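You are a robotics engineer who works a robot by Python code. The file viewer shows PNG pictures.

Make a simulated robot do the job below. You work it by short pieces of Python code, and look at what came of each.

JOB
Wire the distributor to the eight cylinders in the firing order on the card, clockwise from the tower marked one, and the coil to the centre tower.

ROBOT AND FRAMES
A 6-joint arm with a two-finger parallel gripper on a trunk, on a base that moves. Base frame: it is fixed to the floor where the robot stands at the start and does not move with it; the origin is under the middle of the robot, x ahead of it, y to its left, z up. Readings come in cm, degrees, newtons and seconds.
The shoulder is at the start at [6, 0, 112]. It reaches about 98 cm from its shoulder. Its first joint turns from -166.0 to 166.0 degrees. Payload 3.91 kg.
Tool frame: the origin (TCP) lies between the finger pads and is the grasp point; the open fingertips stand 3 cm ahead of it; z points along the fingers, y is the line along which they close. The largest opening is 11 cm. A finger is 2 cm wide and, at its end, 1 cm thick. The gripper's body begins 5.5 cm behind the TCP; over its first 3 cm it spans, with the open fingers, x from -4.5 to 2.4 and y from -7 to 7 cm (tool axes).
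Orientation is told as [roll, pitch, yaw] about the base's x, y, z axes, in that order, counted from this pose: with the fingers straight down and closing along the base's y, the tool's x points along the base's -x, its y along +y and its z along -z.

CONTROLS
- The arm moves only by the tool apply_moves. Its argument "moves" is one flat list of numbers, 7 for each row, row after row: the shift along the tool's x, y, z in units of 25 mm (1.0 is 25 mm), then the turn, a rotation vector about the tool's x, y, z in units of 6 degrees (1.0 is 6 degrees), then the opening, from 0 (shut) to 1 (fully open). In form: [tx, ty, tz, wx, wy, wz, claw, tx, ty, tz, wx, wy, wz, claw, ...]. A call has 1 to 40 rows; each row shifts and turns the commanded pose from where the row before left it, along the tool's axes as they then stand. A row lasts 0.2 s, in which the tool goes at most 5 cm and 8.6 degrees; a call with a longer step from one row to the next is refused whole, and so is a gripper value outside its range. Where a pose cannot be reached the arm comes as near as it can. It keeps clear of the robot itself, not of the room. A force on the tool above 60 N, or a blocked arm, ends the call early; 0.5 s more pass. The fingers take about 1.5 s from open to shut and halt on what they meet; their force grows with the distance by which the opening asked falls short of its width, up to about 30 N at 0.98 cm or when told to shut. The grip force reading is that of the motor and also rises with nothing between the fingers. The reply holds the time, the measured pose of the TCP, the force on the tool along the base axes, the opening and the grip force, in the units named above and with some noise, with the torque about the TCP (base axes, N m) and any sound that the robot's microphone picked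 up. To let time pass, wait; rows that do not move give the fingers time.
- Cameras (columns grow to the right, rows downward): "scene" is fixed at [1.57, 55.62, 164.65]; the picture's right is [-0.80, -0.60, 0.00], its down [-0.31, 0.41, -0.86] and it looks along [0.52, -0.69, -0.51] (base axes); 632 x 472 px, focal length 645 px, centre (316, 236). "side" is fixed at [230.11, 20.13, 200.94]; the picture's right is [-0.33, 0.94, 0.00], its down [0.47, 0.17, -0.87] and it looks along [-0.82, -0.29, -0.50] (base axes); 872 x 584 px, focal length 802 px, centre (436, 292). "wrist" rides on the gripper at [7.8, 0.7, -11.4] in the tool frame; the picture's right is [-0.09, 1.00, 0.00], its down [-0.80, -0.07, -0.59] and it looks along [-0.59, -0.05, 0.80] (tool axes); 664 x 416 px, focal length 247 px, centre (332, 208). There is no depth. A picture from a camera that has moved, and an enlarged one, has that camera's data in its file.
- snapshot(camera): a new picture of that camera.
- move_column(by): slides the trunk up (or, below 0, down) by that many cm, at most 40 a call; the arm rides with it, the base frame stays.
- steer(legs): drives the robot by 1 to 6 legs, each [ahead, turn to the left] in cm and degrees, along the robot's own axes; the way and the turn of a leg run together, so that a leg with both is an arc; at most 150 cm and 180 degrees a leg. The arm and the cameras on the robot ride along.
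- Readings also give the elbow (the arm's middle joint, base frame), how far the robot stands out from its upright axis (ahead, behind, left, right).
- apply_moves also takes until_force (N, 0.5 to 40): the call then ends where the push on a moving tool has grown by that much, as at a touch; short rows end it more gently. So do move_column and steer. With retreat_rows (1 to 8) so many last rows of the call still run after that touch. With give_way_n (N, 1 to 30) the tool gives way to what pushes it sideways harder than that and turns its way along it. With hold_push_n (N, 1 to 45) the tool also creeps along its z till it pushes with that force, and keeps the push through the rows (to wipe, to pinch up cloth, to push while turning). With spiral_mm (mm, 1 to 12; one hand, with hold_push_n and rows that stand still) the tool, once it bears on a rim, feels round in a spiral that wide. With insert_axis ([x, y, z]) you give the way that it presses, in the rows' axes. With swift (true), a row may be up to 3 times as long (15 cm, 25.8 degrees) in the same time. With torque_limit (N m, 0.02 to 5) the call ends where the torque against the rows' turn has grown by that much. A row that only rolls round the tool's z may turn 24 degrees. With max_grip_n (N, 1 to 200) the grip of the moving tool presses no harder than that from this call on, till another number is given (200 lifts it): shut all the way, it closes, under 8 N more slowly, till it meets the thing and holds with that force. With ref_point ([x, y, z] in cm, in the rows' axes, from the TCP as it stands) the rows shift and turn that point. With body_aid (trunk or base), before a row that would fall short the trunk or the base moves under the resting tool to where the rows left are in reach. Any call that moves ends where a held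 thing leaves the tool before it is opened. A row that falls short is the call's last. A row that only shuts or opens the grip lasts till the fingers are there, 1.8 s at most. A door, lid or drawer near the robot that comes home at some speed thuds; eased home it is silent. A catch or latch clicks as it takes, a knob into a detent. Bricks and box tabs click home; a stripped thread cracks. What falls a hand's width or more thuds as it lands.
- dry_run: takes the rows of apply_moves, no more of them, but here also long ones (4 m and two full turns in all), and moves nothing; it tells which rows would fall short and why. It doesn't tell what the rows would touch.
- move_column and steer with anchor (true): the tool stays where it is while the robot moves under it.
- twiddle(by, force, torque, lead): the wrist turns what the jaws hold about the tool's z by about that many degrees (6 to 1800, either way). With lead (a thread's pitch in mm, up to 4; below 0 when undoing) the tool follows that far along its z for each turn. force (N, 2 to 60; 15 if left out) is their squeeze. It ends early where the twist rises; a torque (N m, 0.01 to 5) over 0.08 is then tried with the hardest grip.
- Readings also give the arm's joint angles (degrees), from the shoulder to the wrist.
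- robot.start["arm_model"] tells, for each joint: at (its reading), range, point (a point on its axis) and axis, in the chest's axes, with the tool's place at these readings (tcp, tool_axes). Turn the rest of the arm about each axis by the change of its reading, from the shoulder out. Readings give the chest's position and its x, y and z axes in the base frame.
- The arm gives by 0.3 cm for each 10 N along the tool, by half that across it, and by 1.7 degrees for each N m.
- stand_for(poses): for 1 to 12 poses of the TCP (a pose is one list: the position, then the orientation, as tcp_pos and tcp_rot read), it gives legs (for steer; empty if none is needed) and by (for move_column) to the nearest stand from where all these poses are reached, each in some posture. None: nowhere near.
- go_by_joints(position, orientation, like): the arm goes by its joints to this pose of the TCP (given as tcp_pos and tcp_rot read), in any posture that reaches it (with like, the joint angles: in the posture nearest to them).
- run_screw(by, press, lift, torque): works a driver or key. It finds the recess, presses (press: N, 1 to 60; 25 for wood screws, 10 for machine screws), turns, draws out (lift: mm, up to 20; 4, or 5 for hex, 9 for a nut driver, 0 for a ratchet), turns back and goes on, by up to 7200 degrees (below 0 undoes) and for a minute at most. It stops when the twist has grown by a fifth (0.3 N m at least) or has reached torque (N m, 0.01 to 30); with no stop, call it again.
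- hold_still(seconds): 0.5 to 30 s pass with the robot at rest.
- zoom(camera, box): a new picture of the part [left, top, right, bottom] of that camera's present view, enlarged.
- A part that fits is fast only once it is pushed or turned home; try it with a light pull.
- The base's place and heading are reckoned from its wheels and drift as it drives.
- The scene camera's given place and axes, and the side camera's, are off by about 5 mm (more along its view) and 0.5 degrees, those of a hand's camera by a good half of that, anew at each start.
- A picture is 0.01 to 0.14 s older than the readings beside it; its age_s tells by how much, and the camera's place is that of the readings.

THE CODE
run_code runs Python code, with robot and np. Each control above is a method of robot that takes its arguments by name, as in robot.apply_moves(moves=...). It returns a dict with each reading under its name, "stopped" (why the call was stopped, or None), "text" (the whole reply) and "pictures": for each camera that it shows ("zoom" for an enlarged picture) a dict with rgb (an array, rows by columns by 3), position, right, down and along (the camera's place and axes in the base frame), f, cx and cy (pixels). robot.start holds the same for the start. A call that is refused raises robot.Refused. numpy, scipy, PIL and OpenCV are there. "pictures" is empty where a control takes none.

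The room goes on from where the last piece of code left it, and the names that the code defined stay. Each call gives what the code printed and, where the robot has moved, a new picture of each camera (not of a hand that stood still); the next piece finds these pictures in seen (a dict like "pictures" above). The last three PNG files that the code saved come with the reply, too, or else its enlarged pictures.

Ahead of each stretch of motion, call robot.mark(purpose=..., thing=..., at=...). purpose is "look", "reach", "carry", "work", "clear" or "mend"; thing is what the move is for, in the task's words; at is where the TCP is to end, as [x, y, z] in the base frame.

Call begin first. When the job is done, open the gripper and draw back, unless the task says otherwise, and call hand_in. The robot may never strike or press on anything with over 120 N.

Request:
begin()

```text
The code runs in /workdir/runs/start0.
t: 0.0
tcp_pos: [-5.4, -42.41, 120.29]
tcp_rot: [0.0, 0.0, 0.0]
ft_force: [0.4, -0.6, -0.3]
wrist_torque: [0.0, -0.03, 0.03]
opening: 10.98
grip_force: 0.1
joint angles: [105.0, 6.4, 0.0, 105.9, 0.0, 67.7, -105.0]
elbow: [3.87, -8.03, 151.16]
trunk travel left (down, up): [-54.5, 6.5]
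robot x, y, heading: [0.28, -0.04, 0.0]
stands out: [26.0, 26.0, 26.3, 49.4]
chest position: [-0.01, -0.0, 111.99]
chest axes: [[1.0, 0.0001, 0.0001], [-0.0001, 1.0, 0.0], [-0.0001, 0.0, 1.0]]
at 0 s; pictures: scene, wrist, side
```

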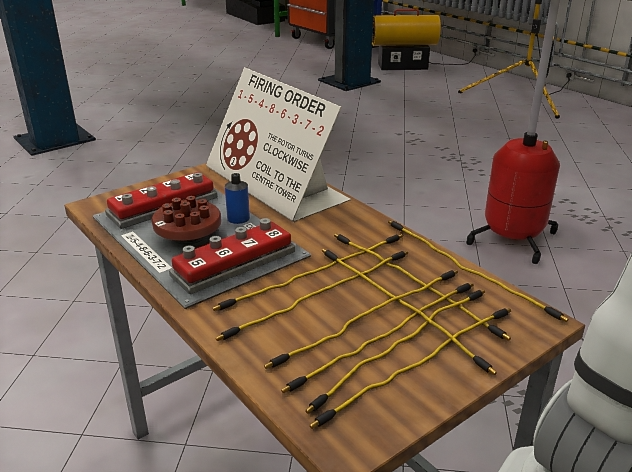

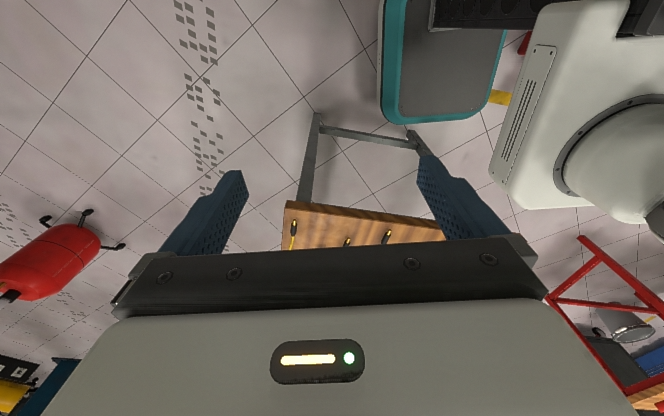

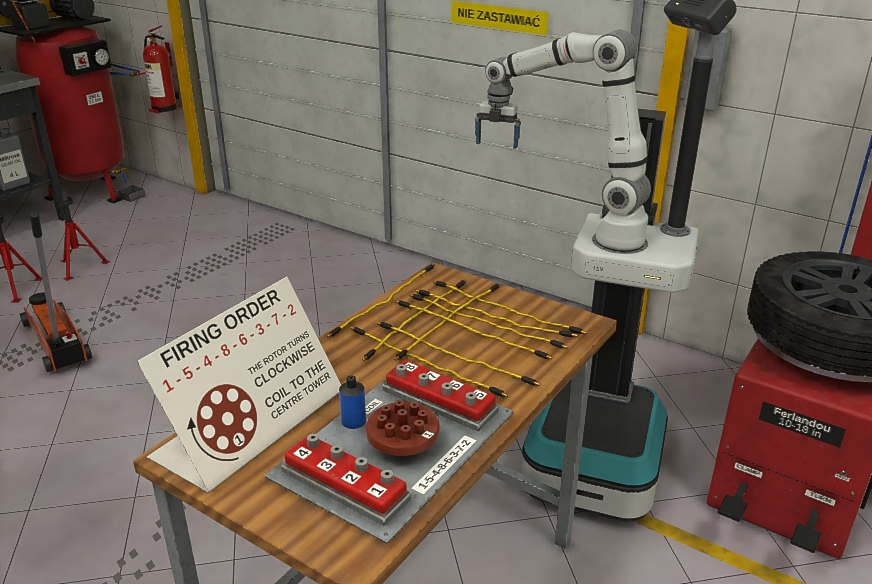

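```python
from PIL import Image
import json
print(robot.start.keys())
print(robot.start['arm_model'])
for k,v in robot.start['pictures'].items():
    print(k,{a:(b if a!='rgb' else b.shape) for a,b in v.items()})
def save(p,name):
    Image.fromarray(np.asarray(p['rgb']).astype(np.uint8)).save(name)
Z={}
def zm(cam,box,name):
    r=robot.zoom(camera=cam,box=box)
    p=r['pictures']['zoom']; Z[name]=p; save(p,name+'.png'); return p
p=zm('scene',[90,150,320,320],'s_eng')
print({a:(b if a!='rgb' else b.shape) for a,b in p.items()})
p=zm('side',[260,340,520,545],'d_eng')
p=zm('scene',[200,200,590,440],'s_leads')
```

```text
dict_keys(['stopped', 'text', 't', 'tcp_pos', 'tcp_rot', 'ft_force', 'wrist_torque', 'opening', 'grip_force', 'joint angles', 'elbow', 'trunk travel left (down, up)', 'robot x, y, heading', 'stands out', 'chest position', 'chest axes', 'pictures', 'arm_model'])
{'at': [104.97, 6.44, 0.0, 105.85, 0.0, 67.71, -104.97], 'range': [[-164.0, 164.0], [-84.0, 118.0], [0.0, 0.0], [2.0, 147.0], [-164.0, 164.0], [-115.0, 115.0], [-172.0, 172.0]], 'point': [[6.01, 0.0, -15.99], [6.01, 0.0, 0.01], [5.66, -1.3, 11.94], [3.89, -7.96, 39.34], [0.69, -19.93, 38.35], [-5.33, -42.42, 28.8], [-5.33, -42.42, 21.8]], 'axis': [[-0.0001, 0.0, -1.0], [0.9661, -0.2582, -0.0001], [0.0, 0.0, 0.0], [0.9661, -0.2582, -0.0001], [-0.239, -0.8939, -0.3793], [0.9661, -0.2582, -0.0002], [-0.0002, 0.0, -1.0]], 'slides': [False, False, False, False, False, False, False], 'tcp': [-5.33, -42.42, 8.3], 'tool_axes': [[-1.0, -0.0001, 0.0002], [-0.0001, 1.0, 0.0], [-0.0002, 0.0, -1.0]]}
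scene {'position': array([  1.57,  55.62, 164.65]), 'right': array([-0.8   , -0.5999,  0.    ]), 'down': array([-0.3068,  0.4092, -0.8593]), 'along': array([ 0.5155, -0.6875, -0.5114]), 'f': 645.1, 'cx': 316.0, 'cy': 236.0, 'age_s': 0.032, 'rgb': (472, 632, 3)}
wrist {'position': array([-13.15, -41.7 , 131.63]), 'right': array([0.0868, 0.9962, 0.0013]), 'down': array([ 0.8005, -0.0705,  0.5953]), 'along': array([ 0.5931, -0.0505, -0.8035]), 'f': 246.9, 'cx': 332.0, 'cy': 208.0, 'age_s': 0.025, 'rgb': (416, 664, 3)}
side {'position': array([230.11,  20.13, 200.94]), 'right': array([-0.3329,  0.943 ,  0.    ]), 'down': array([ 0.4688,  0.1655, -0.8676]), 'along': array([-0.8181, -0.2888, -0.4972]), 'f': 802.3, 'cx': 436.0, 'cy': 292.0, 'age_s': 0.042, 'rgb': (584, 872, 3)}
{'position': array([  1.57,  55.62, 164.65]), 'right': array([-0.8   , -0.5999,  0.    ]), 'down': array([-0.3068,  0.4092, -0.8593]), 'along': array([ 0.5155, -0.6875, -0.5114]), 'f': 1772.6, 'cx': 621.0, 'cy': 238.7, 'age_s': 0.032, 'rgb': (472, 632, 3)}
at 0 s; pictures: s_eng.png, d_eng.png, s_leads.png
```

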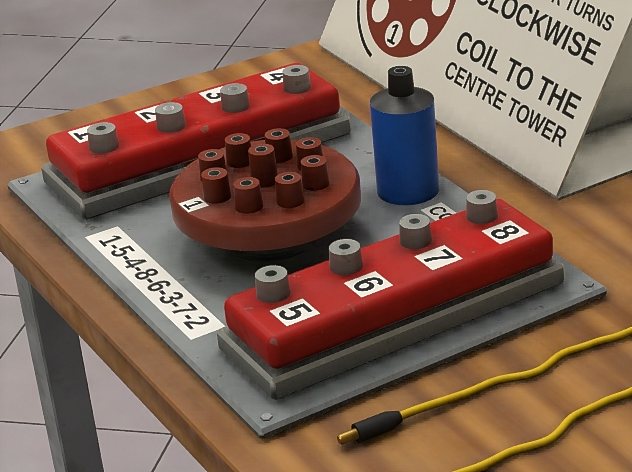

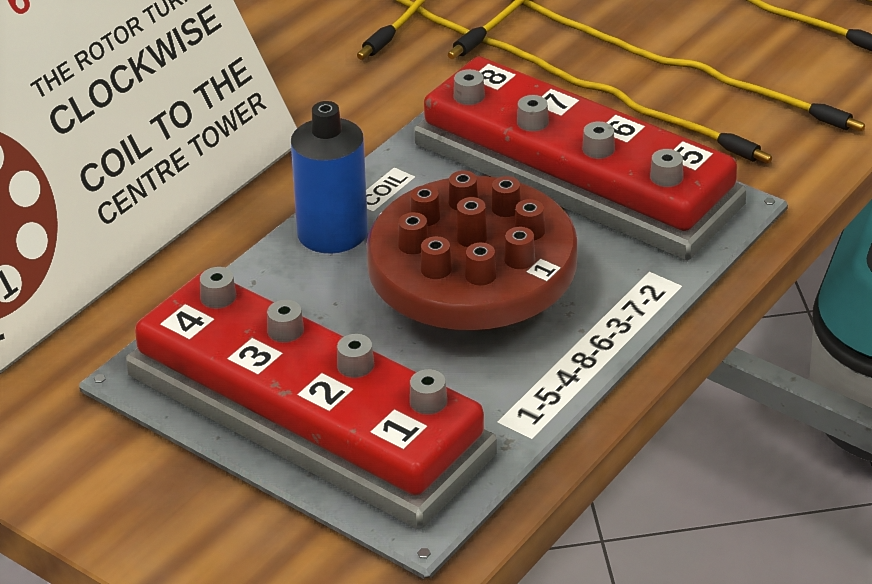

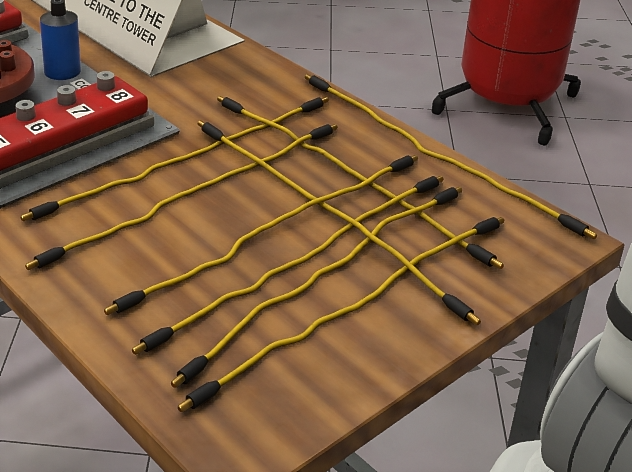

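```python
p=zm('side',[315,250,600,420],'d_leads')
p=zm('scene',[135,175,240,254],'s_dist')
p=zm('side',[330,365,475,462],'d_dist')
```

```text
at 0 s; pictures: d_leads.png, s_dist.png, d_dist.png
```

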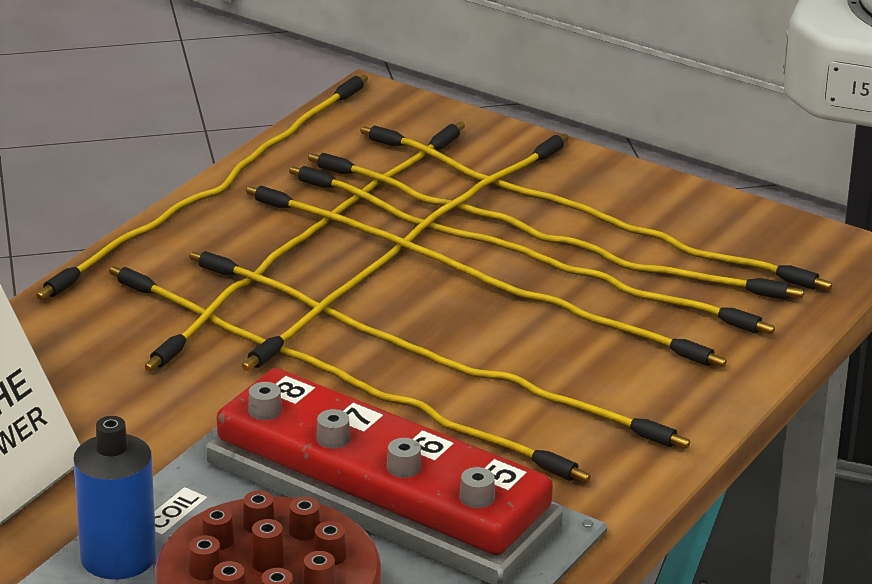

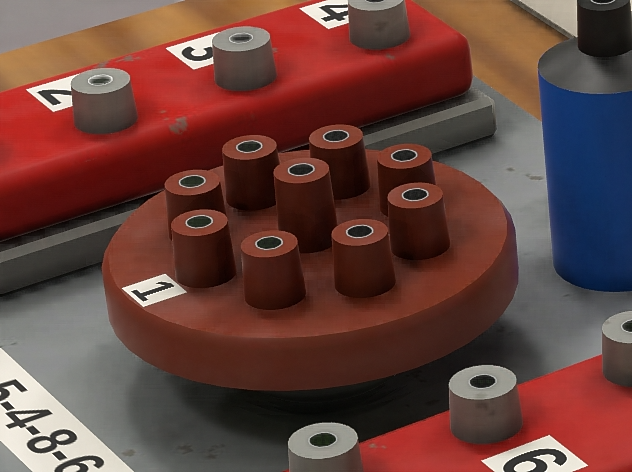

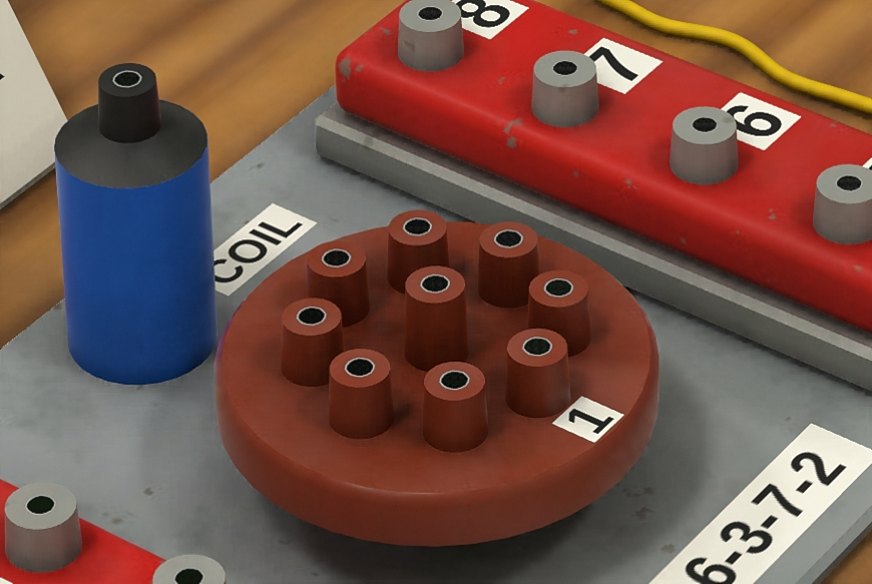

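```python
np.set_printoptions(precision=2,suppress=True,linewidth=160)
def ray(p,uv):
    d=p['along']+p['right']*(uv[0]-p['cx'])/p['f']+p['down']*(uv[1]-p['cy'])/p['f']
    return np.array(p['position'],float),d/np.linalg.norm(d)
def tri(obs):
    A=np.zeros((3,3));b=np.zeros(3);rs=[]
    for p,uv in obs:
        o,d=ray(p,uv);M=np.eye(3)-np.outer(d,d);A+=M;b+=M@o;rs.append((o,d))
    X=np.linalg.solve(A,b)
    return X,[np.linalg.norm((np.eye(3)-np.outer(d,d))@(X-o)) for o,d in rs]
def proj(p,X):
    v=np.asarray(X,float)-p['position']
    z=v@p['along']
    return np.stack([p['cx']+p['f']*(v@p['right'])/z,p['cy']+p['f']*(v@p['down'])/z],-1)
def onz(p,uv,z):
    o,d=ray(p,uv);return o+d*(z-o[2])/d[2]
sd=[(301,170),(199,221),(269,243),(360,231),(415,195),(404,155),(336,135),(249,146),(192,181)]
dd=[(435,284),(537,347),(558,288),(508,238),(417,226),(337,258),(311,316),(359,367),(454,380)]
for a,b in zip(sd,dd):
    print(tri([(Z['s_dist'],a),(Z['d_dist'],b)]))
se={1:(101,129),2:(170,108),3:(233,89),4:(296,70),5:(271,273),6:(345,246),7:(415,221),8:(481,197),'coil':(400,71)}
de={1:(428,380),2:(354,344),3:(284,310),4:(217,277),5:(667,158),6:(598,130),7:(533,104),8:(469,78),'coil':(325,107)}
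for k in se: print(k,tri([(Z['s_eng'],se[k]),(Z['d_eng'],de[k])]))
# plugs: tips
sl={'A0':(23,217),'A1':(326,100),'B0':(27,267),'B1':(336,127),'C0':(106,312),'C1':(416,158),'D0':(134,351),'D1':(442,179),'E0':(174,384),'E1':(461,190),'F0':(181,408),'F1':(503,221),'G0':(200,123),'G1':(479,322),'H0':(219,99),'H1':(502,266),'I0':(306,76),'I1':(595,236)}
dl={'A0':(588,477),'A1':(111,270),'B0':(688,443),'B1':(191,256),'C0':(724,363),'C1':(248,190),'D0':(773,329),'D1':(291,170),'E0':(802,293),'E1':(310,157),'F0':(830,286),'F1':(362,130),'G0':(247,365),'G1':(566,137),'H0':(149,367),'H1':(463,124),'I0':(41,296),'I1':(365,77)}
for k in sl: print(k,tri([(Z['s_leads'],sl[k]),(Z['d_leads'],dl[k])]))
```

```text
(array([105.26, -31.74,  94.51]), [np.float64(0.33127267089264584), np.float64(0.3312726708926598)])
(array([106.45, -27.47,  93.74]), [np.float64(0.3269504249925911), np.float64(0.32695042499261834)])
(array([103.07, -27.93,  93.7 ]), [np.float64(0.3253789785024054), np.float64(0.3253789785023832)])
(array([100.97, -30.63,  93.71]), [np.float64(0.3401965654780815), np.float64(0.3401965654780918)])
(array([101.4 , -33.97,  93.69]), [np.float64(0.3319518374771689), np.float64(0.33195183747717694)])
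(array([104.08, -36.  ,  93.72]), [np.float64(0.36062671634981525), np.float64(0.3606267163498183)])
(array([107.46, -35.58,  93.75]), [np.float64(0.34801688949109), np.float64(0.3480168894910772)])
(array([109.54, -32.88,  93.76]), [np.float64(0.3143603001714819), np.float64(0.3143603001715014)])
(array([109.11, -29.52,  93.76]), [np.float64(0.31131582539545205), np.float64(0.3113158253954385)])
1 (array([122.03, -28.25,  92.8 ]), [np.float64(0.21469793938622814), np.float64(0.21469793938620557)])
2 (array([120.31, -34.58,  92.78]), [np.float64(0.28586959548118607), np.float64(0.2858695954811953)])
3 (array([118.71, -40.71,  92.77]), [np.float64(0.2691180867277425), np.float64(0.2691180867277653)])
4 (array([116.97, -46.95,  92.75]), [np.float64(0.3546182638406744), np.float64(0.3546182638406754)])
5 (array([ 92.45, -20.44,  92.62]), [np.float64(0.3440056859937282), np.float64(0.3440056859937298)])
6 (array([ 90.74, -26.71,  92.61]), [np.float64(0.3695260517843417), np.float64(0.36952605178435183)])
7 (array([ 89.01, -32.88,  92.56]), [np.float64(0.4340068854082483), np.float64(0.43400688540828664)])
8 (array([ 87.33, -39.08,  92.55]), [np.float64(0.4252445547925964), np.float64(0.4252445547926029)])
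coil (array([101.52, -45.15,  97.75]), [np.float64(0.32053212850534674), np.float64(0.3205321285053374)])
A0 (array([ 80.56, -15.1 ,  85.5 ]), [np.float64(0.4062892872161794), np.float64(0.40628928721616164)])
A1 (array([ 65.03, -62.63,  85.24]), [np.float64(0.4431146573800608), np.float64(0.44311465738006434)])
B0 (array([73.57, -8.75, 85.35]), [np.float64(0.3040421911887502), np.float64(0.30404219118874887)])
B1 (array([ 60.19, -57.09,  85.07]), [np.float64(0.5232975991781794), np.float64(0.5232975991781729)])
C0 (array([61.33, -8.56, 85.15]), [np.float64(0.3606172965267879), np.float64(0.36061729652678304)])
C1 (array([ 47.58, -56.71,  85.02]), [np.float64(0.5705597754455285), np.float64(0.5705597754455148)])
D0 (array([55.01, -5.73, 85.19]), [np.float64(0.36880519670481293), np.float64(0.36880519670481265)])
D1 (array([ 42.66, -54.32,  84.96]), [np.float64(0.5830285176806739), np.float64(0.5830285176806894)])
E0 (array([48.72, -4.46, 85.27]), [np.float64(0.38555743734240827), np.float64(0.3855574373424008)])
E1 (array([ 39.64, -53.54,  84.92]), [np.float64(0.5990168498906839), np.float64(0.5990168498906687)])
F0 (array([46.36, -2.47, 85.02]), [np.float64(0.435708075695441), np.float64(0.4357080756954244)])
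F1 (array([ 32.76, -50.71,  84.79]), [np.float64(0.5964104255466554), np.float64(0.5964104255466492)])
G0 (array([ 75.58, -45.48,  85.87]), [np.float64(0.443144393689781), np.float64(0.4431443936897811)])
G1 (array([ 27.71, -31.58,  84.94]), [np.float64(0.6646732511816791), np.float64(0.6646732511816578)])
H0 (array([ 77.82, -53.31,  85.31]), [np.float64(0.4231570102893673), np.float64(0.4231570102893577)])
H1 (array([ 29.26, -41.55,  85.38]), [np.float64(0.6690808471930213), np.float64(0.6690808471929851)])
I0 (array([ 70.97, -66.6 ,  85.4 ]), [np.float64(0.5533609738246293), np.float64(0.5533609738246045)])
I1 (array([ 22.54, -54.06,  85.05]), [np.float64(0.68598398844968), np.float64(0.6859839884496662)])
at 0 s; pictures: none, as the robot has not moved
```

```python
S0=robot.start['pictures']['scene'];D0=robot.start['pictures']['side'];W0=robot.start['pictures']['wrist']
print('corner -u-v',tri([(S0,(584,322)),(D0,(432,263))]))
for n,p,uv in [('+u+v',S0,(65,205)),('+u-v',D0,(134,462)),('-u+v',D0,(616,320)),('-u-v',S0,(584,322)),('-u-v',D0,(432,263))]:
    print(n,onz(p,uv,84.4))
for n,uv in [('tyre machine corner',(707,510)),('tm2',(842,560)),('pedal1',(727,521)),('pedal2',(803,549)),('table leg',(563,546)),('base',(640,519))]:
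    print(n,onz(D0,uv,0))
for uv in [(140,436)]: print('leg',onz(S0,uv,0))
p=zm('side',[440,50,585,160],'d_grip')
p=zm('scene',[310,215,430,305],'s_cross1')
p=zm('side',[345,270,490,367],'d_cross')
```

```text
corner -u-v (array([ 19.87, -55.92,  84.32]), [np.float64(0.9917817470511413), np.float64(0.9917817470511158)])
+u+v [145.22 -25.25  84.4 ]
+u-v [128.56 -84.03  84.4 ]
-u+v [36.47  4.34 84.4 ]
-u-v [ 19.81 -57.48  84.4 ]
-u-v [ 21.62 -54.79  84.4 ]
tyre machine corner [ 9.92 40.61  0.  ]
tm2 [18.2  82.35  0.  ]
pedal1 [12.93 47.23  0.  ]
pedal2 [17.48 70.83  0.  ]
table leg [42.05 -2.55  0.  ]
base [21.75 19.54  0.  ]
leg [136.76 -28.41   0.  ]
at 0 s; pictures: d_grip.png, s_cross1.png, d_cross.png
```

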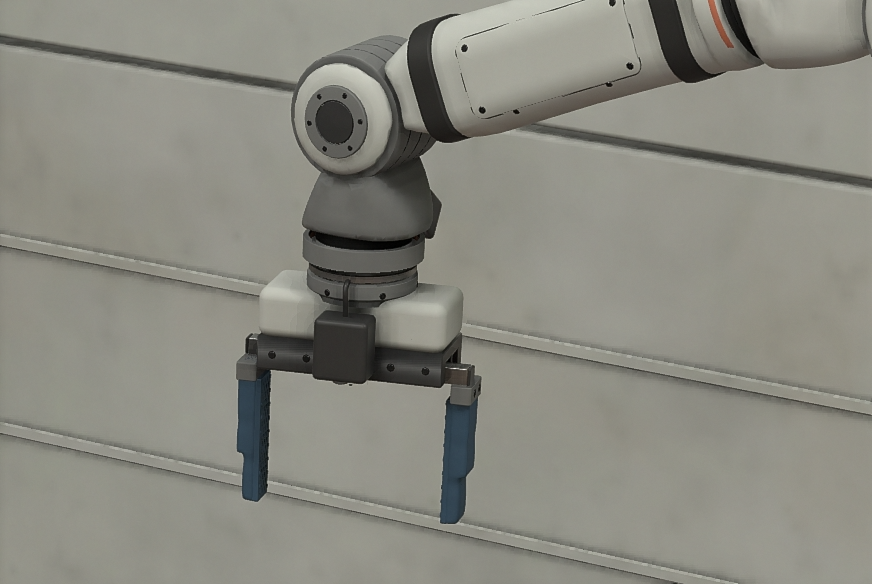

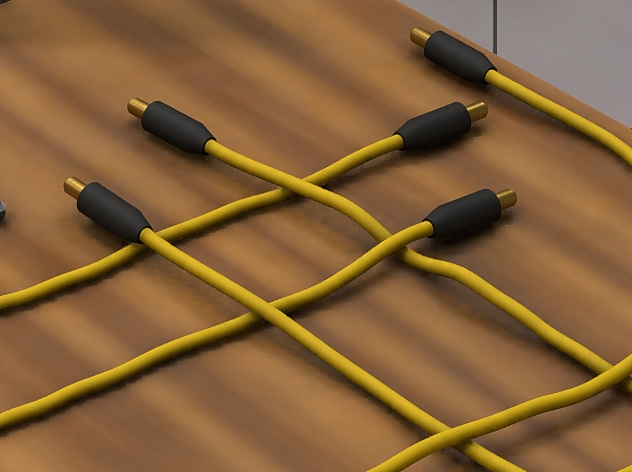

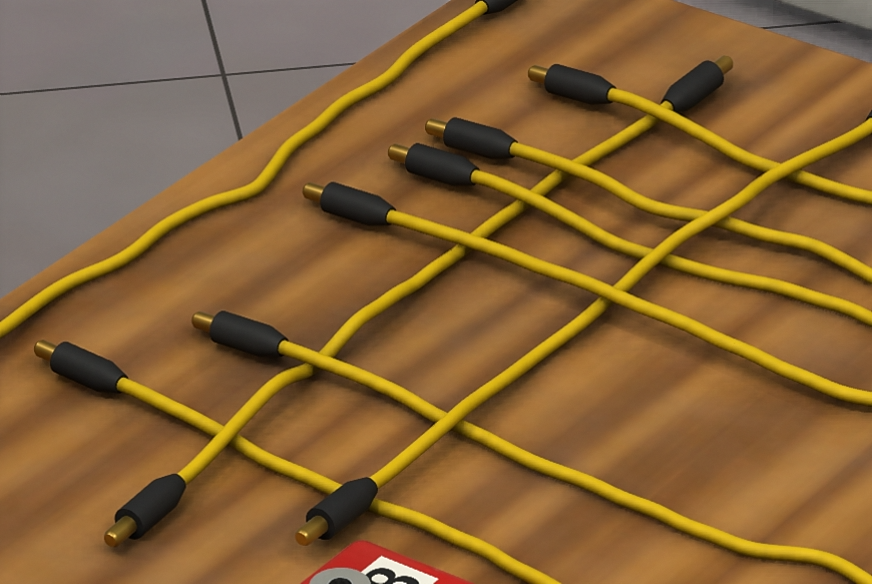

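```python
import cv2
def topview(p,z,x0,x1,y0,y1,s):
    # picture: up = +x, left = +y
    xs=np.arange(x1,x0,-1/s);ys=np.arange(y1,y0,-1/s)
    X,Y=np.meshgrid(xs,ys,indexing='ij')
    P=np.stack([X,Y,np.full_like(X,z)],-1)
    uv=proj(p,P); zz=(P-p['position'])@p['along']
    uv[zz<1]=-10
    return cv2.remap(np.asarray(p['rgb']).astype(np.uint8),(uv[...,0]-0.5).astype(np.float32),(uv[...,1]-0.5).astype(np.float32),cv2.INTER_LINEAR)
def grid(im,x0,x1,y0,y1,s,step=50):
    im=im.copy()
    for x in range(int(np.ceil(x0/step))*step,int(x1),step):
        r=int((x1-x)*s);cv2.line(im,(0,r),(im.shape[1],r),(0,255,0),1);cv2.putText(im,f'x{x}',(2,r-2),0,0.4,(255,255,0),1)
    for y in range(int(np.ceil(y0/step))*step,int(y1),step):
        c=int((y1-y)*s);cv2.line(im,(c,0),(c,im.shape[0]),(0,255,0),1);cv2.putText(im,f'y{y}',(c+2,12),0,0.4,(255,255,0),1)
    return im
a=(-120,230,-230,130,2.4)
for n,p in [('S',S0),('D',D0),('W',W0)]:
    Image.fromarray(grid(topview(p,0,*a),*a)).save(f'top{n}.png')
```

```text
at 0 s; pictures: topS.png, topD.png, topW.png
```

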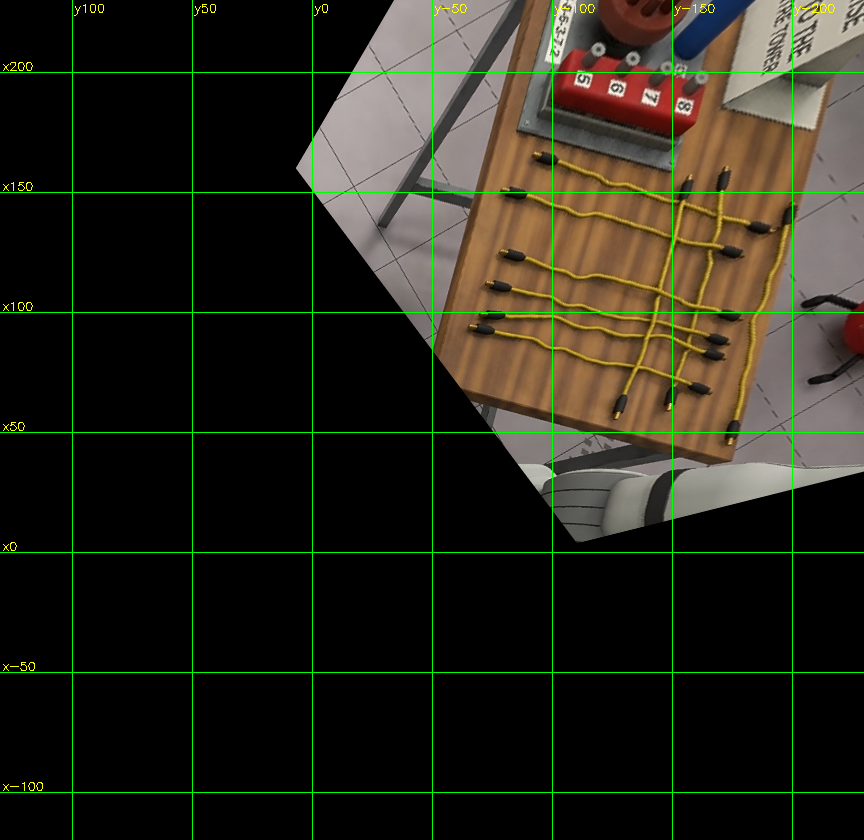

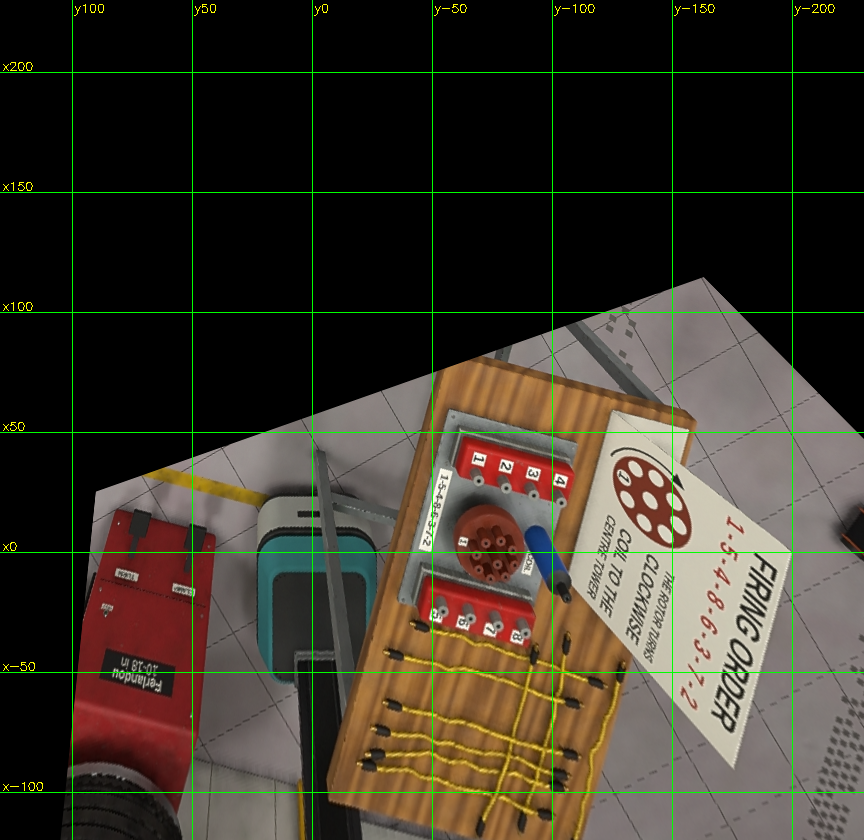

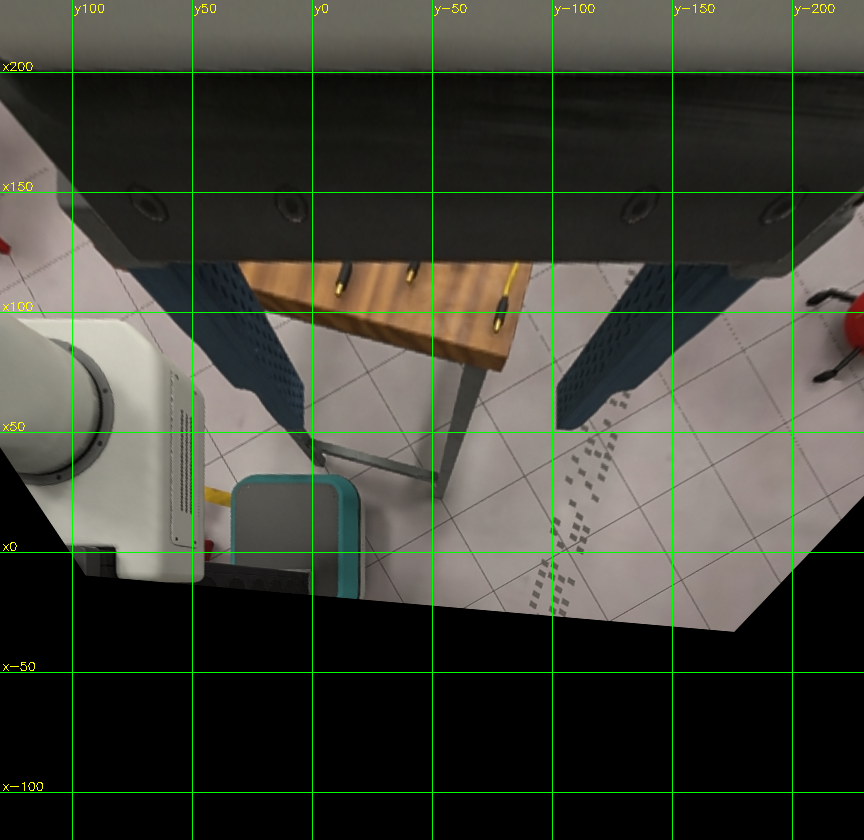

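```python
p=zm('side',[490,340,872,584],'d_gap')
p=zm('side',[540,0,872,380],'d_body')
p=zm('wrist',[300,0,664,228],'w_base')
```

```text
at 0 s; pictures: d_gap.png, d_body.png, w_base.png
```

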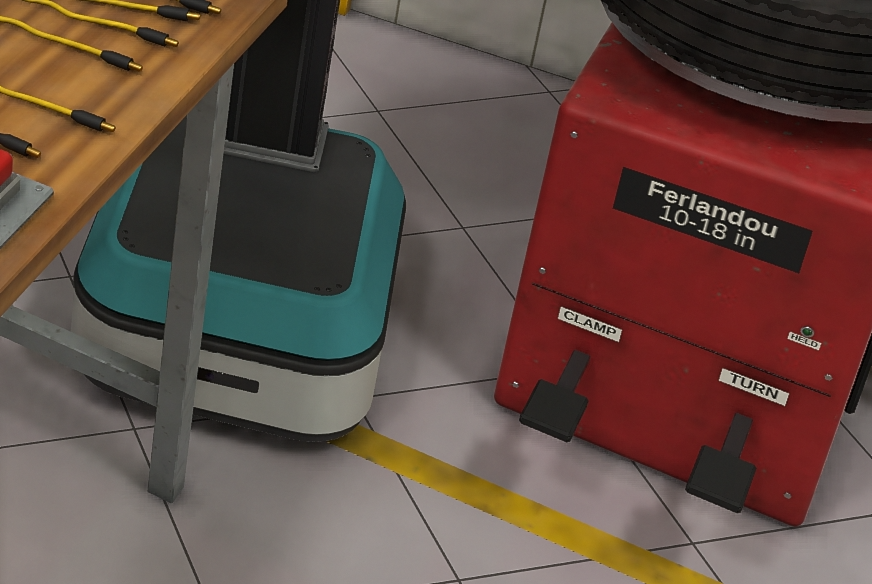

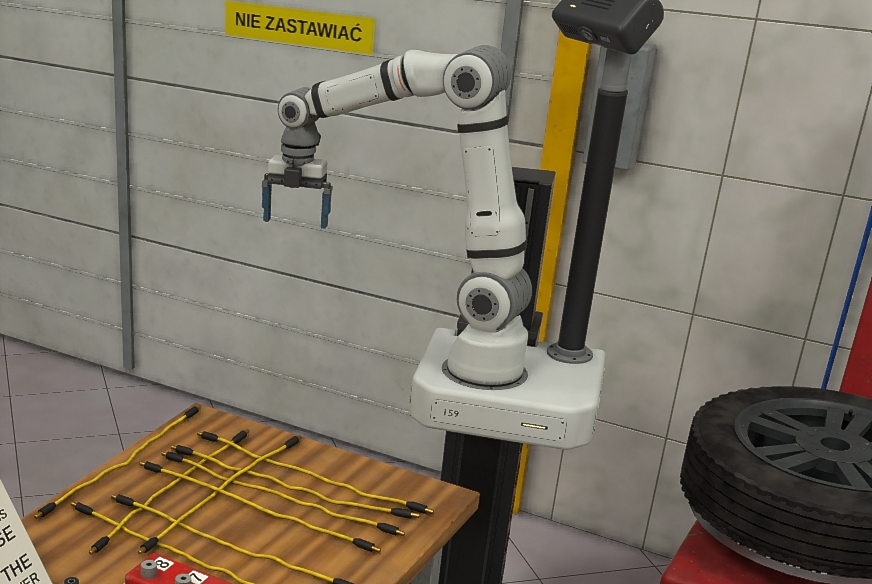

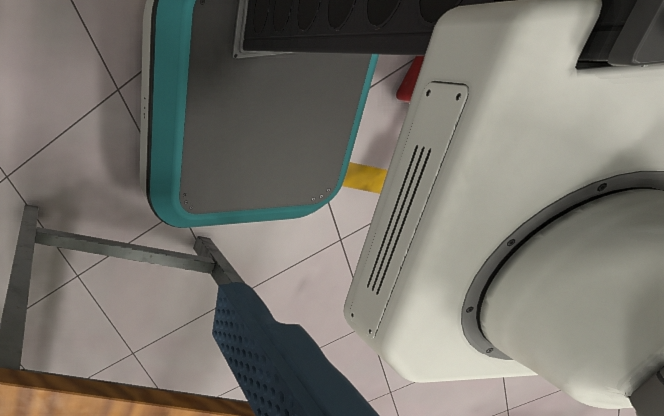

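```python
g=Z['d_gap'];w=Z['w_base']
for uv in [(149,491),(172,502),(184,487),(495,403),(500,407),(800,526),(520,422),(568,441)]:
    print(uv,onz(g,uv,0),onz(g,uv,8))
print('screw L',tri([(g,(330,289)),(w,(321,197))]))
print('screw R',tri([(g,(125,241)),(w,(185,199))]))
print('machine',tri([(g,(496,403)),(w,(399,98))]), onz(w,(399,98),0))
print('leg',onz(w,(196,237),0),onz(w,(211,237),0),onz(w,(24,205),0),onz(w,(38,207),0))
for z in (10,15,18,20,22):
    print(z,'right edge',onz(w,(140,140),z),onz(w,(148,140),z),'front',onz(w,(230,224),z),'left d',onz(g,(405,210),z),onz(g,(385,335),z),'front d',onz(g,(250,360),z))
b=Z['d_body']
for z in (65,70,75,80,85): print('tyre',z,onz(b,(682,480),z),onz(b,(692,425),z))
print('chest',onz(b,(600,400),92),onz(b,(605,352),96),onz(b,(590,440),88),onz(b,(412,410),88),onz(b,(560,449),86))
```

```text
(149, 491) [41.76 -5.15  0.  ] [49.26 -4.14  8.  ]
(172, 502) [42.68 -1.65  0.  ] [50.14 -0.78  8.  ]
(184, 487) [39.36 -0.59 -0.  ] [46.96  0.24  8.  ]
(495, 403) [ 7.36 40.43  0.  ] [16.23 39.62  8.  ]
(500, 407) [ 7.97 41.19  0.  ] [16.82 40.35  8.  ]
(800, 526) [17.76 81.94  0.  ] [26.21 79.48  8.  ]
(520, 422) [10.17 44.16  0.  ] [18.93 43.21  8.  ]
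(568, 441) [11.79 51.    0.  ] [20.48 49.77  8.  ]
screw L (array([19.54, 14.81, 25.19]), [np.float64(0.4354721963609484), np.float64(0.43547219636095164)])
screw R (array([ 17.63, -15.39,  23.96]), [np.float64(0.33730096078558486), np.float64(0.3373009607855846)])
machine (array([ 5.1 , 41.59, -1.18]), [np.float64(1.043947691168215), np.float64(1.043947691168211)]) [ 4.64 42.    0.  ]
leg [35.53 -5.04  0.  ] [35.91 -0.64  0.  ] [ 22.06 -54.34   0.  ] [ 22.95 -50.46   0.  ]
10 right edge [  6.78 -23.51  10.  ] [  6.94 -21.59  10.  ] front [29.07  0.91 10.  ] left d [-21.91  23.04  10.  ] [ 9.35 23.06 10.  ] front d [21.4   4.85 10.  ]
15 right edge [  5.96 -24.26  15.  ] [  6.12 -22.42  15.  ] front [27.34 -0.84 15.  ] left d [-15.32  22.96  15.  ] [15.13 22.99 15.  ] front d [26.87  5.25 15.  ]
18 right edge [  5.47 -24.71  18.  ] [  5.62 -22.91  18.  ] front [26.29 -1.89 18.  ] left d [-11.36  22.92  18.  ] [18.6  22.94 18.  ] front d [30.15  5.49 18.  ]
20 right edge [  5.14 -25.01  20.  ] [  5.29 -23.24  20.  ] front [25.6  -2.59 20.  ] left d [-8.72 22.89 20.  ] [20.91 22.91 20.  ] front d [32.33  5.65 20.  ]
22 right edge [  4.81 -25.31  22.  ] [  4.96 -23.58  22.  ] front [24.91 -3.29 22.  ] left d [-6.08 22.86 22.  ] [23.22 22.88 22.  ] front d [34.52  5.81 22.  ]
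tyre 65 [-14.94  41.75  65.  ] [-41.36  43.57  65.  ]
tyre 70 [-5.93 40.96 70.  ] [-31.38  42.71  70.  ]
tyre 75 [ 3.08 40.16 75.  ] [-21.39  41.84  75.  ]
tyre 80 [12.1  39.36 80.  ] [-11.41  40.98  80.  ]
tyre 85 [21.11 38.57 85.  ] [-1.42 40.12 85.  ]
chest [ 7.9  22.28 92.  ] [-5.59 21.72 96.  ] [17.06 21.7  88.  ] [ 16.3  -11.91  88.  ] [18.71 16.69 86.  ]
at 0 s; pictures: none, as the robot has not moved
```

```python
p=zm('wrist',[484,215,664,416],'w_right')
a=(-150,400,-300,250,1.6)
ims=[topview(p,0,*a) for p in (S0,D0)]
im=np.where(ims[1].sum(-1,keepdims=True)>0,ims[1],ims[0])
Image.fromarray(grid(im,*a)).save('topSD.png')
Image.fromarray(grid(topview(W0,0,*a),*a)).save('topW.png')
```

```text
at 0 s; pictures: w_right.png, topSD.png, topW.png
```

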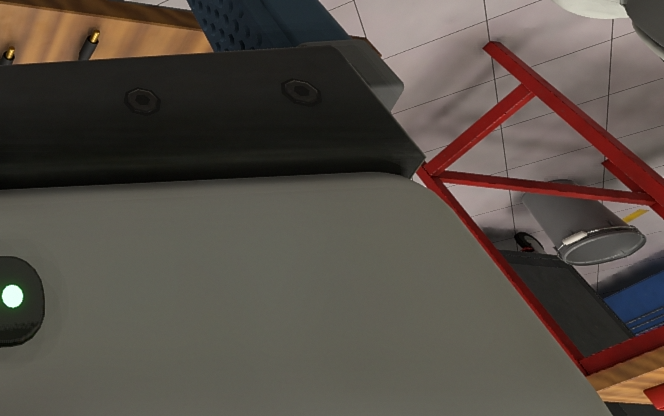

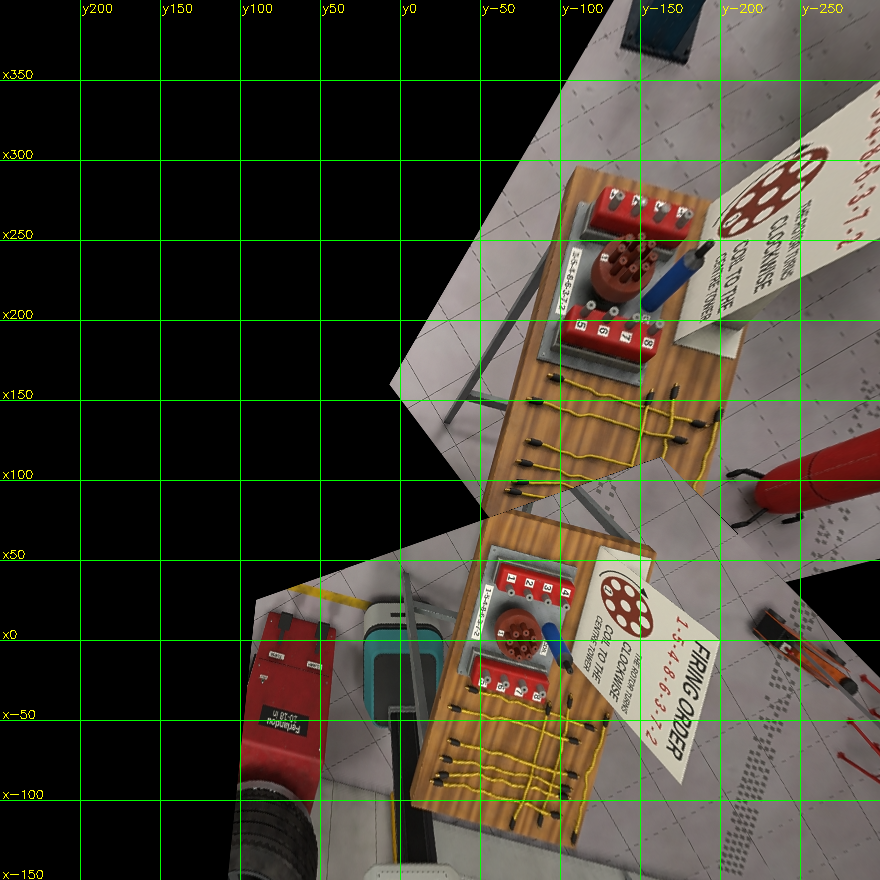

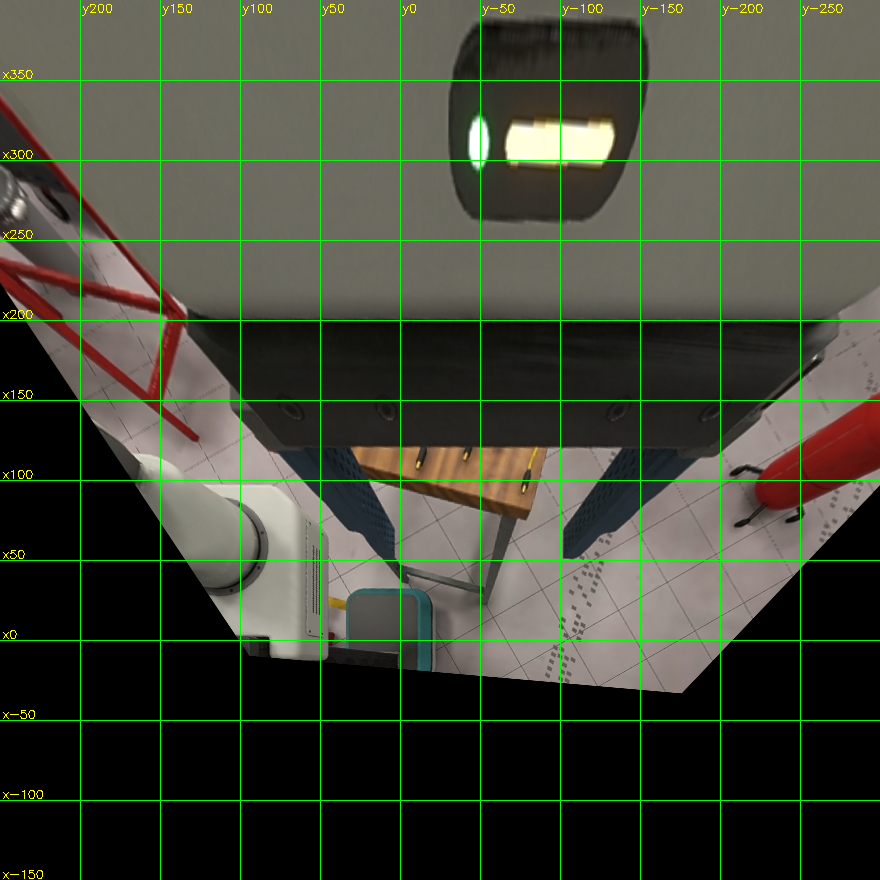

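```python
from scipy.spatial.transform import Rotation as Rot, Slerp
AM=robot.start['arm_model']
JI=[0,1,3,4,5,6]
R0=np.diag([-1.,1,-1])
def rot_from_rpy(r): return Rot.from_euler('xyz',r,degrees=True).as_matrix()@R0
def rpy_from_rot(R): return Rot.from_matrix(R@R0.T).as_euler('xyz',degrees=True)
def Rz(a): a=np.radians(a);return np.array([[np.cos(a),-np.sin(a),0],[np.sin(a),np.cos(a),0],[0,0,1]])
def Ry(a): a=np.radians(a);return np.array([[np.cos(a),0,np.sin(a)],[0,1,0],[-np.sin(a),0,np.cos(a)]])
def Rx(a): a=np.radians(a);return np.array([[1,0,0],[0,np.cos(a),-np.sin(a)],[0,np.sin(a),np.cos(a)]])
def fk_poe(q6):
    R=np.eye(3);t=np.zeros(3)
    for k,j in enumerate(JI):
        ax=np.array(AM['axis'][j]);ax/=np.linalg.norm(ax);pt=np.array(AM['point'][j])
        Rj=Rot.from_rotvec(ax*np.radians(q6[k]-AM['at'][j])).as_matrix()
        t=t+R@(pt-Rj@pt);R=R@Rj
    return R@np.array(AM['tcp'])+t, R@np.array(AM['tool_axes']).T
print(fk_poe([0,0,0,0,0,0]))
print(fk_poe([0,0,90,0,0,0]))
for q in ([0,0,90,30,0,0],[0,0,90,0,30,0],[0,0,90,0,0,30],[30,0,90,0,0,0]): print(q,fk_poe(q))
```

```text
(array([ 6.02, -0.01, 97.52]), array([[ 1., -0.,  0.],
       [ 0.,  1., -0.],
       [-0.,  0.,  1.]]))
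(array([67.3 ,  0.  , 43.79]), array([[-0., -0.,  1.],
       [-0.,  1.,  0.],
       [-1., -0., -0.]]))
[0, 0, 90, 30, 0, 0] (array([67.3 ,  0.  , 43.79]), array([[-0.  , -0.  ,  1.  ],
       [ 0.5 ,  0.87,  0.  ],
       [-0.87,  0.5 , -0.  ]]))
[0, 0, 90, 0, 30, 0] (array([64.55, -0.  , 33.54]), array([[-0.5 , -0.  ,  0.87],
       [-0.  ,  1.  ,  0.  ],
       [-0.87, -0.  , -0.5 ]]))
[0, 0, 90, 0, 0, 30] (array([67.3 , -0.  , 43.79]), array([[-0.  , -0.  ,  1.  ],
       [ 0.5 ,  0.87,  0.  ],
       [-0.87,  0.5 , -0.  ]]))
[30, 0, 90, 0, 0, 0] (array([ 59.09, -30.64,  43.79]), array([[-0.  ,  0.5 ,  0.87],
       [-0.  ,  0.87, -0.5 ],
       [-1.  , -0.  , -0.  ]]))
at 0 s; pictures: none, as the robot has not moved
```

```python
UA=np.array([3.78,40.02]);FA=np.array([-3.78,37.0]);LT=20.5
LIM=np.array([[-164,164],[-84,118],[2,147],[-164,164],[-115,115],[-172,172]],float)
def fk(q):
    A=Rz(-q[0]);e=np.array([6.01,0,0])+A@Ry(q[1])@np.array([UA[0],0,UA[1]])
    B=A@Ry(q[1]+q[2]);w=e+B@np.array([FA[0],0,FA[1]])
    R=B@Rz(q[3])@Ry(q[4])@Rz(q[5])
    return w+R[:,2]*LT,R,e,w
print(fk([104.97,6.44,105.85,0,67.71,-104.97])[:2])
def wrap(a): return (a+180)%360-180
def ik(p,R):
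    w=p-R[:,2]*LT-np.array([6.01,0,0])
    q1=-np.degrees(np.arctan2(w[1],w[0]));r=np.hypot(w[0],w[1]);d=np.hypot(r,w[2])
    l1=np.linalg.norm(UA);l2=np.linalg.norm(FA);a1=np.degrees(np.arctan2(*UA));a2=np.degrees(np.arctan2(*FA))
    c=(d*d-l1*l1-l2*l2)/(2*l1*l2)
    if abs(c)>1: return []
    g=np.degrees(np.arccos(c));q3=g+a1-a2
    q2=np.degrees(np.arctan2(r,w[2])-np.arctan2(l2*np.sin(np.radians(g)),l1+l2*c))-a1
    M=(Rz(-q1)@Ry(q2+q3)).T@R
    q5=np.degrees(np.arccos(np.clip(M[2,2],-1,1)));q4=np.degrees(np.arctan2(M[1,2],M[0,2]));q6=np.degrees(np.arctan2(M[2,1],-M[2,0]))
    return [np.array([q1,q2,q3,q4,q5,q6]),np.array([q1,q2,q3,wrap(q4+180),-q5,wrap(q6+180)])]
def margin(q): return np.min(np.minimum(q-LIM[:,0],LIM[:,1]-q))
print(ik(*fk([20,30,80,40,50,60])[:2]))
UP=np.array([0,0,1.])
def hv(az): return np.array([np.cos(np.radians(az)),np.sin(np.radians(az)),0])
def Rpick(az,th):
    a=hv(az);s,c=np.sin(np.radians(th)),np.cos(np.radians(th))
    z=-c*UP+s*a;x=s*UP+c*a
    return np.column_stack([x,np.cross(z,x),z])
def Rins(az,th):
    h=hv(az);s,c=np.sin(np.radians(th)),np.cos(np.radians(th))
    z=-s*UP+c*h;x=-c*UP-s*h
    return np.column_stack([x,np.cross(z,x),z])
TO=np.array([36.5,4.3,0]);TA=-15.2;U=hv(TA);V=hv(TA+90)
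def uvw(u,v,z): return TO+U*u+V*v+UP*z
def touv(p): p=np.asarray(p,float);return np.stack([(p-TO)@U,(p-TO)@V,p[...,2]],-1)
def sol(stand,p,R):
    u,v,h,zs=stand;A=Rz(TA+h);c=uvw(u,v,zs)
    s=ik(A.T@(p-c),A.T@R)
    return s
tests={'C0':(uvw(27.4,-8.5,86),Rpick(TA+90,45)),'F0':(uvw(11.3,-6.5,86),Rpick(TA+90,45)),'A0':(uvw(47.6,-9.5,86),Rpick(TA+90,45)),
 'G0':(uvw(48,-38,86),Rpick(TA,45)),'I0':(uvw(49,-59,86),Rpick(TA,45)),'H0':(uvw(52,-45,86),Rpick(TA,45)),
 'tr1':(uvw(32,-20,86),Rpick(TA+180,45)),'tr2':(uvw(35,-40,86),Rpick(TA+215,45)),'tr3':(uvw(45,-50,86),Rpick(TA+240,45)),
 'D':(uvw(76,-16,97),Rins(TA-90,45)),'c1':(uvw(91,-9,96),Rins(TA-90,45)),'c4':(uvw(91,-28,96),Rins(TA-90,45)),'c4b':(uvw(91,-28,96),Rins(TA-135,45)),
 'c5':(uvw(60,-9,96),Rins(TA-90,45)),'c8':(uvw(60,-28,96),Rins(TA-45,45)),'coil':(uvw(76,-30.6,101),Rins(TA-90,45))}
for stand in [(55,32,-90,112),(60,40,-90,112),(55,32,-90,118),(60,36,-90,105)]:
    print(stand)
    for k,(p,R) in tests.items():
        s=sol(stand,p,R); print('  ',k,s[0].round(0) if s else None, round(margin(s[0])) if s else '')
```

```text
(array([ -5.33, -42.42,   8.31]), array([[-1.,  0., -0.],
       [-0.,  1., -0.],
       [ 0., -0., -1.]]))
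[array([20., 30., 80., 40., 50., 60.]), array([  20.,   30.,   80., -140.,  -50., -120.])]
(55, 32, -90, 112)
   C0 [ 29.  56.  96. -22.  71. -14.] 44
   F0 [ 43.  64.  77. -30.  78. -27.] 37
   A0 [  8.  52. 107.  -7.  66.  -3.] 40
   G0 [19. 68. 67. 45. 70. 46.] 45
   I0 None 
   H0 [14. 77. 45. 45. 76. 57.] 39
   tr1 [ 10.  50. 114. -84.  44. -23.] 33
   tr2 [  8.  58.  91. -95.  31. -47.] 56
   tr3 [  2.  63.  78. -98.  19. -62.] 55
   D [ -37.   26.  138. -130.   34.  163.] 9
   c1 [-60.  33. 127. -97.  38. 150.] 20
   c4 [-42.  42. 104. -95.  29. 128.] 43
   c4b [-47.  53.  81. -53.  62. 125.] 47
   c5 [ -14.   22.  160. -167.   47. -179.] -13
   c8 [   7.   34.  122.  102.   35. -146.] 25
   coil [ -27.   31.  116. -115.   20.  136.] 31
(60, 40, -90, 112)
   C0 [ 30.  65.  72. -21.  84. -20.] 31
   F0 [ 42.  78.  43. -28.  95. -35.] 20
   A0 [12. 59. 89. -9. 77. -7.] 38
   G0 None 
   I0 None 
   H0 None 
   tr1 [ 14.  56.  97. -76.  45. -39.] 50
   tr2 [ 11.  67.  68. -75.  30. -73.] 51
   tr3 [   6.   75.   51.  -55.   20. -109.] 43
   D [ -24.   29.  131. -142.   28.  163.] 9
   c1 [ -47.   33.  125. -110.   34.  151.] 21
   c4 [-33.  45.  97. -95.  23. 121.] 50
   c4b [-39.  56.  74. -55.  59. 117.] 55
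   c5 [  -0.   25.  148. -180.   38.  180.] -16
   c8 [  11.   42.  105.   85.   36. -130.] 42
   coil [ -18.   36.  105. -112.   13.  125.] 42
(55, 32, -90, 118)
   C0 [ 29.  63.  92. -22.  67. -13.] 48
   F0 [ 43.  70.  73. -30.  75. -25.] 40
   A0 [  8.  60. 104.  -7.  61.  -3.] 43
   G0 [19. 74. 63. 46. 69. 44.] 44
   I0 None 
   H0 [14. 85. 39. 45. 76. 57.] 33
   tr1 [ 10.  58. 111. -89.  44. -16.] 36
   tr2 [   8.   65.   88. -101.   32.  -40.] 53
   tr3 [   2.   70.   75. -107.   20.  -52.] 48
   D [ -37.   37.  137. -138.   40.  174.] -2
   c1 [ -60.   41.  125. -106.   40.  162.] 10
   c4 [ -42.   49.  103. -105.   30.  140.] 32
   c4b [-47.  59.  79. -55.  59. 129.] 43
   c5 [ -14.   38.  158. -169.   61. -176.] -11
   c8 [   7.   43.  121.  111.   37. -158.] 14
   coil [ -27.   38.  116. -130.   24.  152.] 20
(60, 36, -90, 105)
   C0 [ 32.  54.  84. -22.  83. -21.] 32
   F0 [ 44.  65.  59. -29.  91. -35.] 24
   A0 [ 13.  47. 100.  -9.  78.  -7.] 37
   G0 [21. 70. 50. 42. 83. 55.] 32
   I0 None 
   H0 None 
   tr1 [ 15.  44. 107. -75.  45. -41.] 40
   tr2 [ 12.  55.  82. -77.  30. -71.] 63
   tr3 [   7.   61.   68.  -64.   18. -100.] 57
   D [ -27.   16.  136. -125.   23.  147.] 11
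   c1 [-52.  21. 129. -94.  34. 136.] 18
   c4 [-35.  35. 103. -85.  24. 111.] 44
   c4b [-41.  46.  81. -53.  62. 116.] 53
   c5 [   0.    7.  154.  180.   26. -180.] -16
   c8 [  12.   30.  113.   78.   37. -123.] 34
   coil [-19.  25. 111. -88.  13. 102.] 36
at 0 s; pictures: none, as the robot has not moved
```

```python
def best(stand,p,R):
    s=sol(stand,p,R)
    if not s: return -50,None
    q=max(s,key=margin)
    return min(margin(q),abs(q[4])+0.0, q[2]-20),q
picks={k:v for k,v in tests.items() if k in('C0','F0','A0','G0','H0','I0','tr1','tr2','tr3')}
ins={'D6':((76,-21,97),[-90]),'D1':((76,-12,97),[-90]),'D7':((71.5,-16.6,97),[-90]),'c1':((91,-9,96),[-90,-120]),'c4':((91,-28,96),[-90,-120]),'c5':((60,-9,96),[-90,-60,-45,-30,0]),'c8':((60,-28,96),[-60,-45,-30]),'coil':((76,-30.6,101),[-90,-60,-120])}
res=[]
for u in range(25,80,5):
  for v in range(16,42,3):
    for zs in (100,106,112,118):
        st=(u,v,-90,zs);m={}
        for k,(p,R) in picks.items(): m[k]=best(st,p,R)[0]
        for k,(p,azs) in ins.items(): m[k]=max(best(st,uvw(*p),Rins(TA+a,47))[0] for a in azs)
        vals=sorted(m.values())
        res.append((vals[0],vals[1],st,min(m,key=m.get)))
res.sort(reverse=True)
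for r in res[:15]: print(np.round(r[0]),np.round(r[1]),r[2],r[3])
```

```text
15.0 16.0 (25, 22, -90, 100) c5
13.0 15.0 (25, 22, -90, 106) c5
12.0 18.0 (25, 19, -90, 118) c5
11.0 12.0 (25, 19, -90, 106) c5
11.0 12.0 (25, 19, -90, 100) C0
11.0 13.0 (25, 16, -90, 118) c5
11.0 14.0 (25, 19, -90, 112) c5
9.0 10.0 (25, 16, -90, 112) C0
9.0 12.0 (25, 22, -90, 112) I0
7.0 16.0 (30, 22, -90, 100) c5
7.0 8.0 (25, 16, -90, 106) C0
6.0 8.0 (25, 16, -90, 100) C0
6.0 11.0 (30, 19, -90, 100) c5
5.0 17.0 (30, 22, -90, 106) c5
5.0 6.0 (30, 16, -90, 100) c5
at 0 s; pictures: none, as the robot has not moved
```

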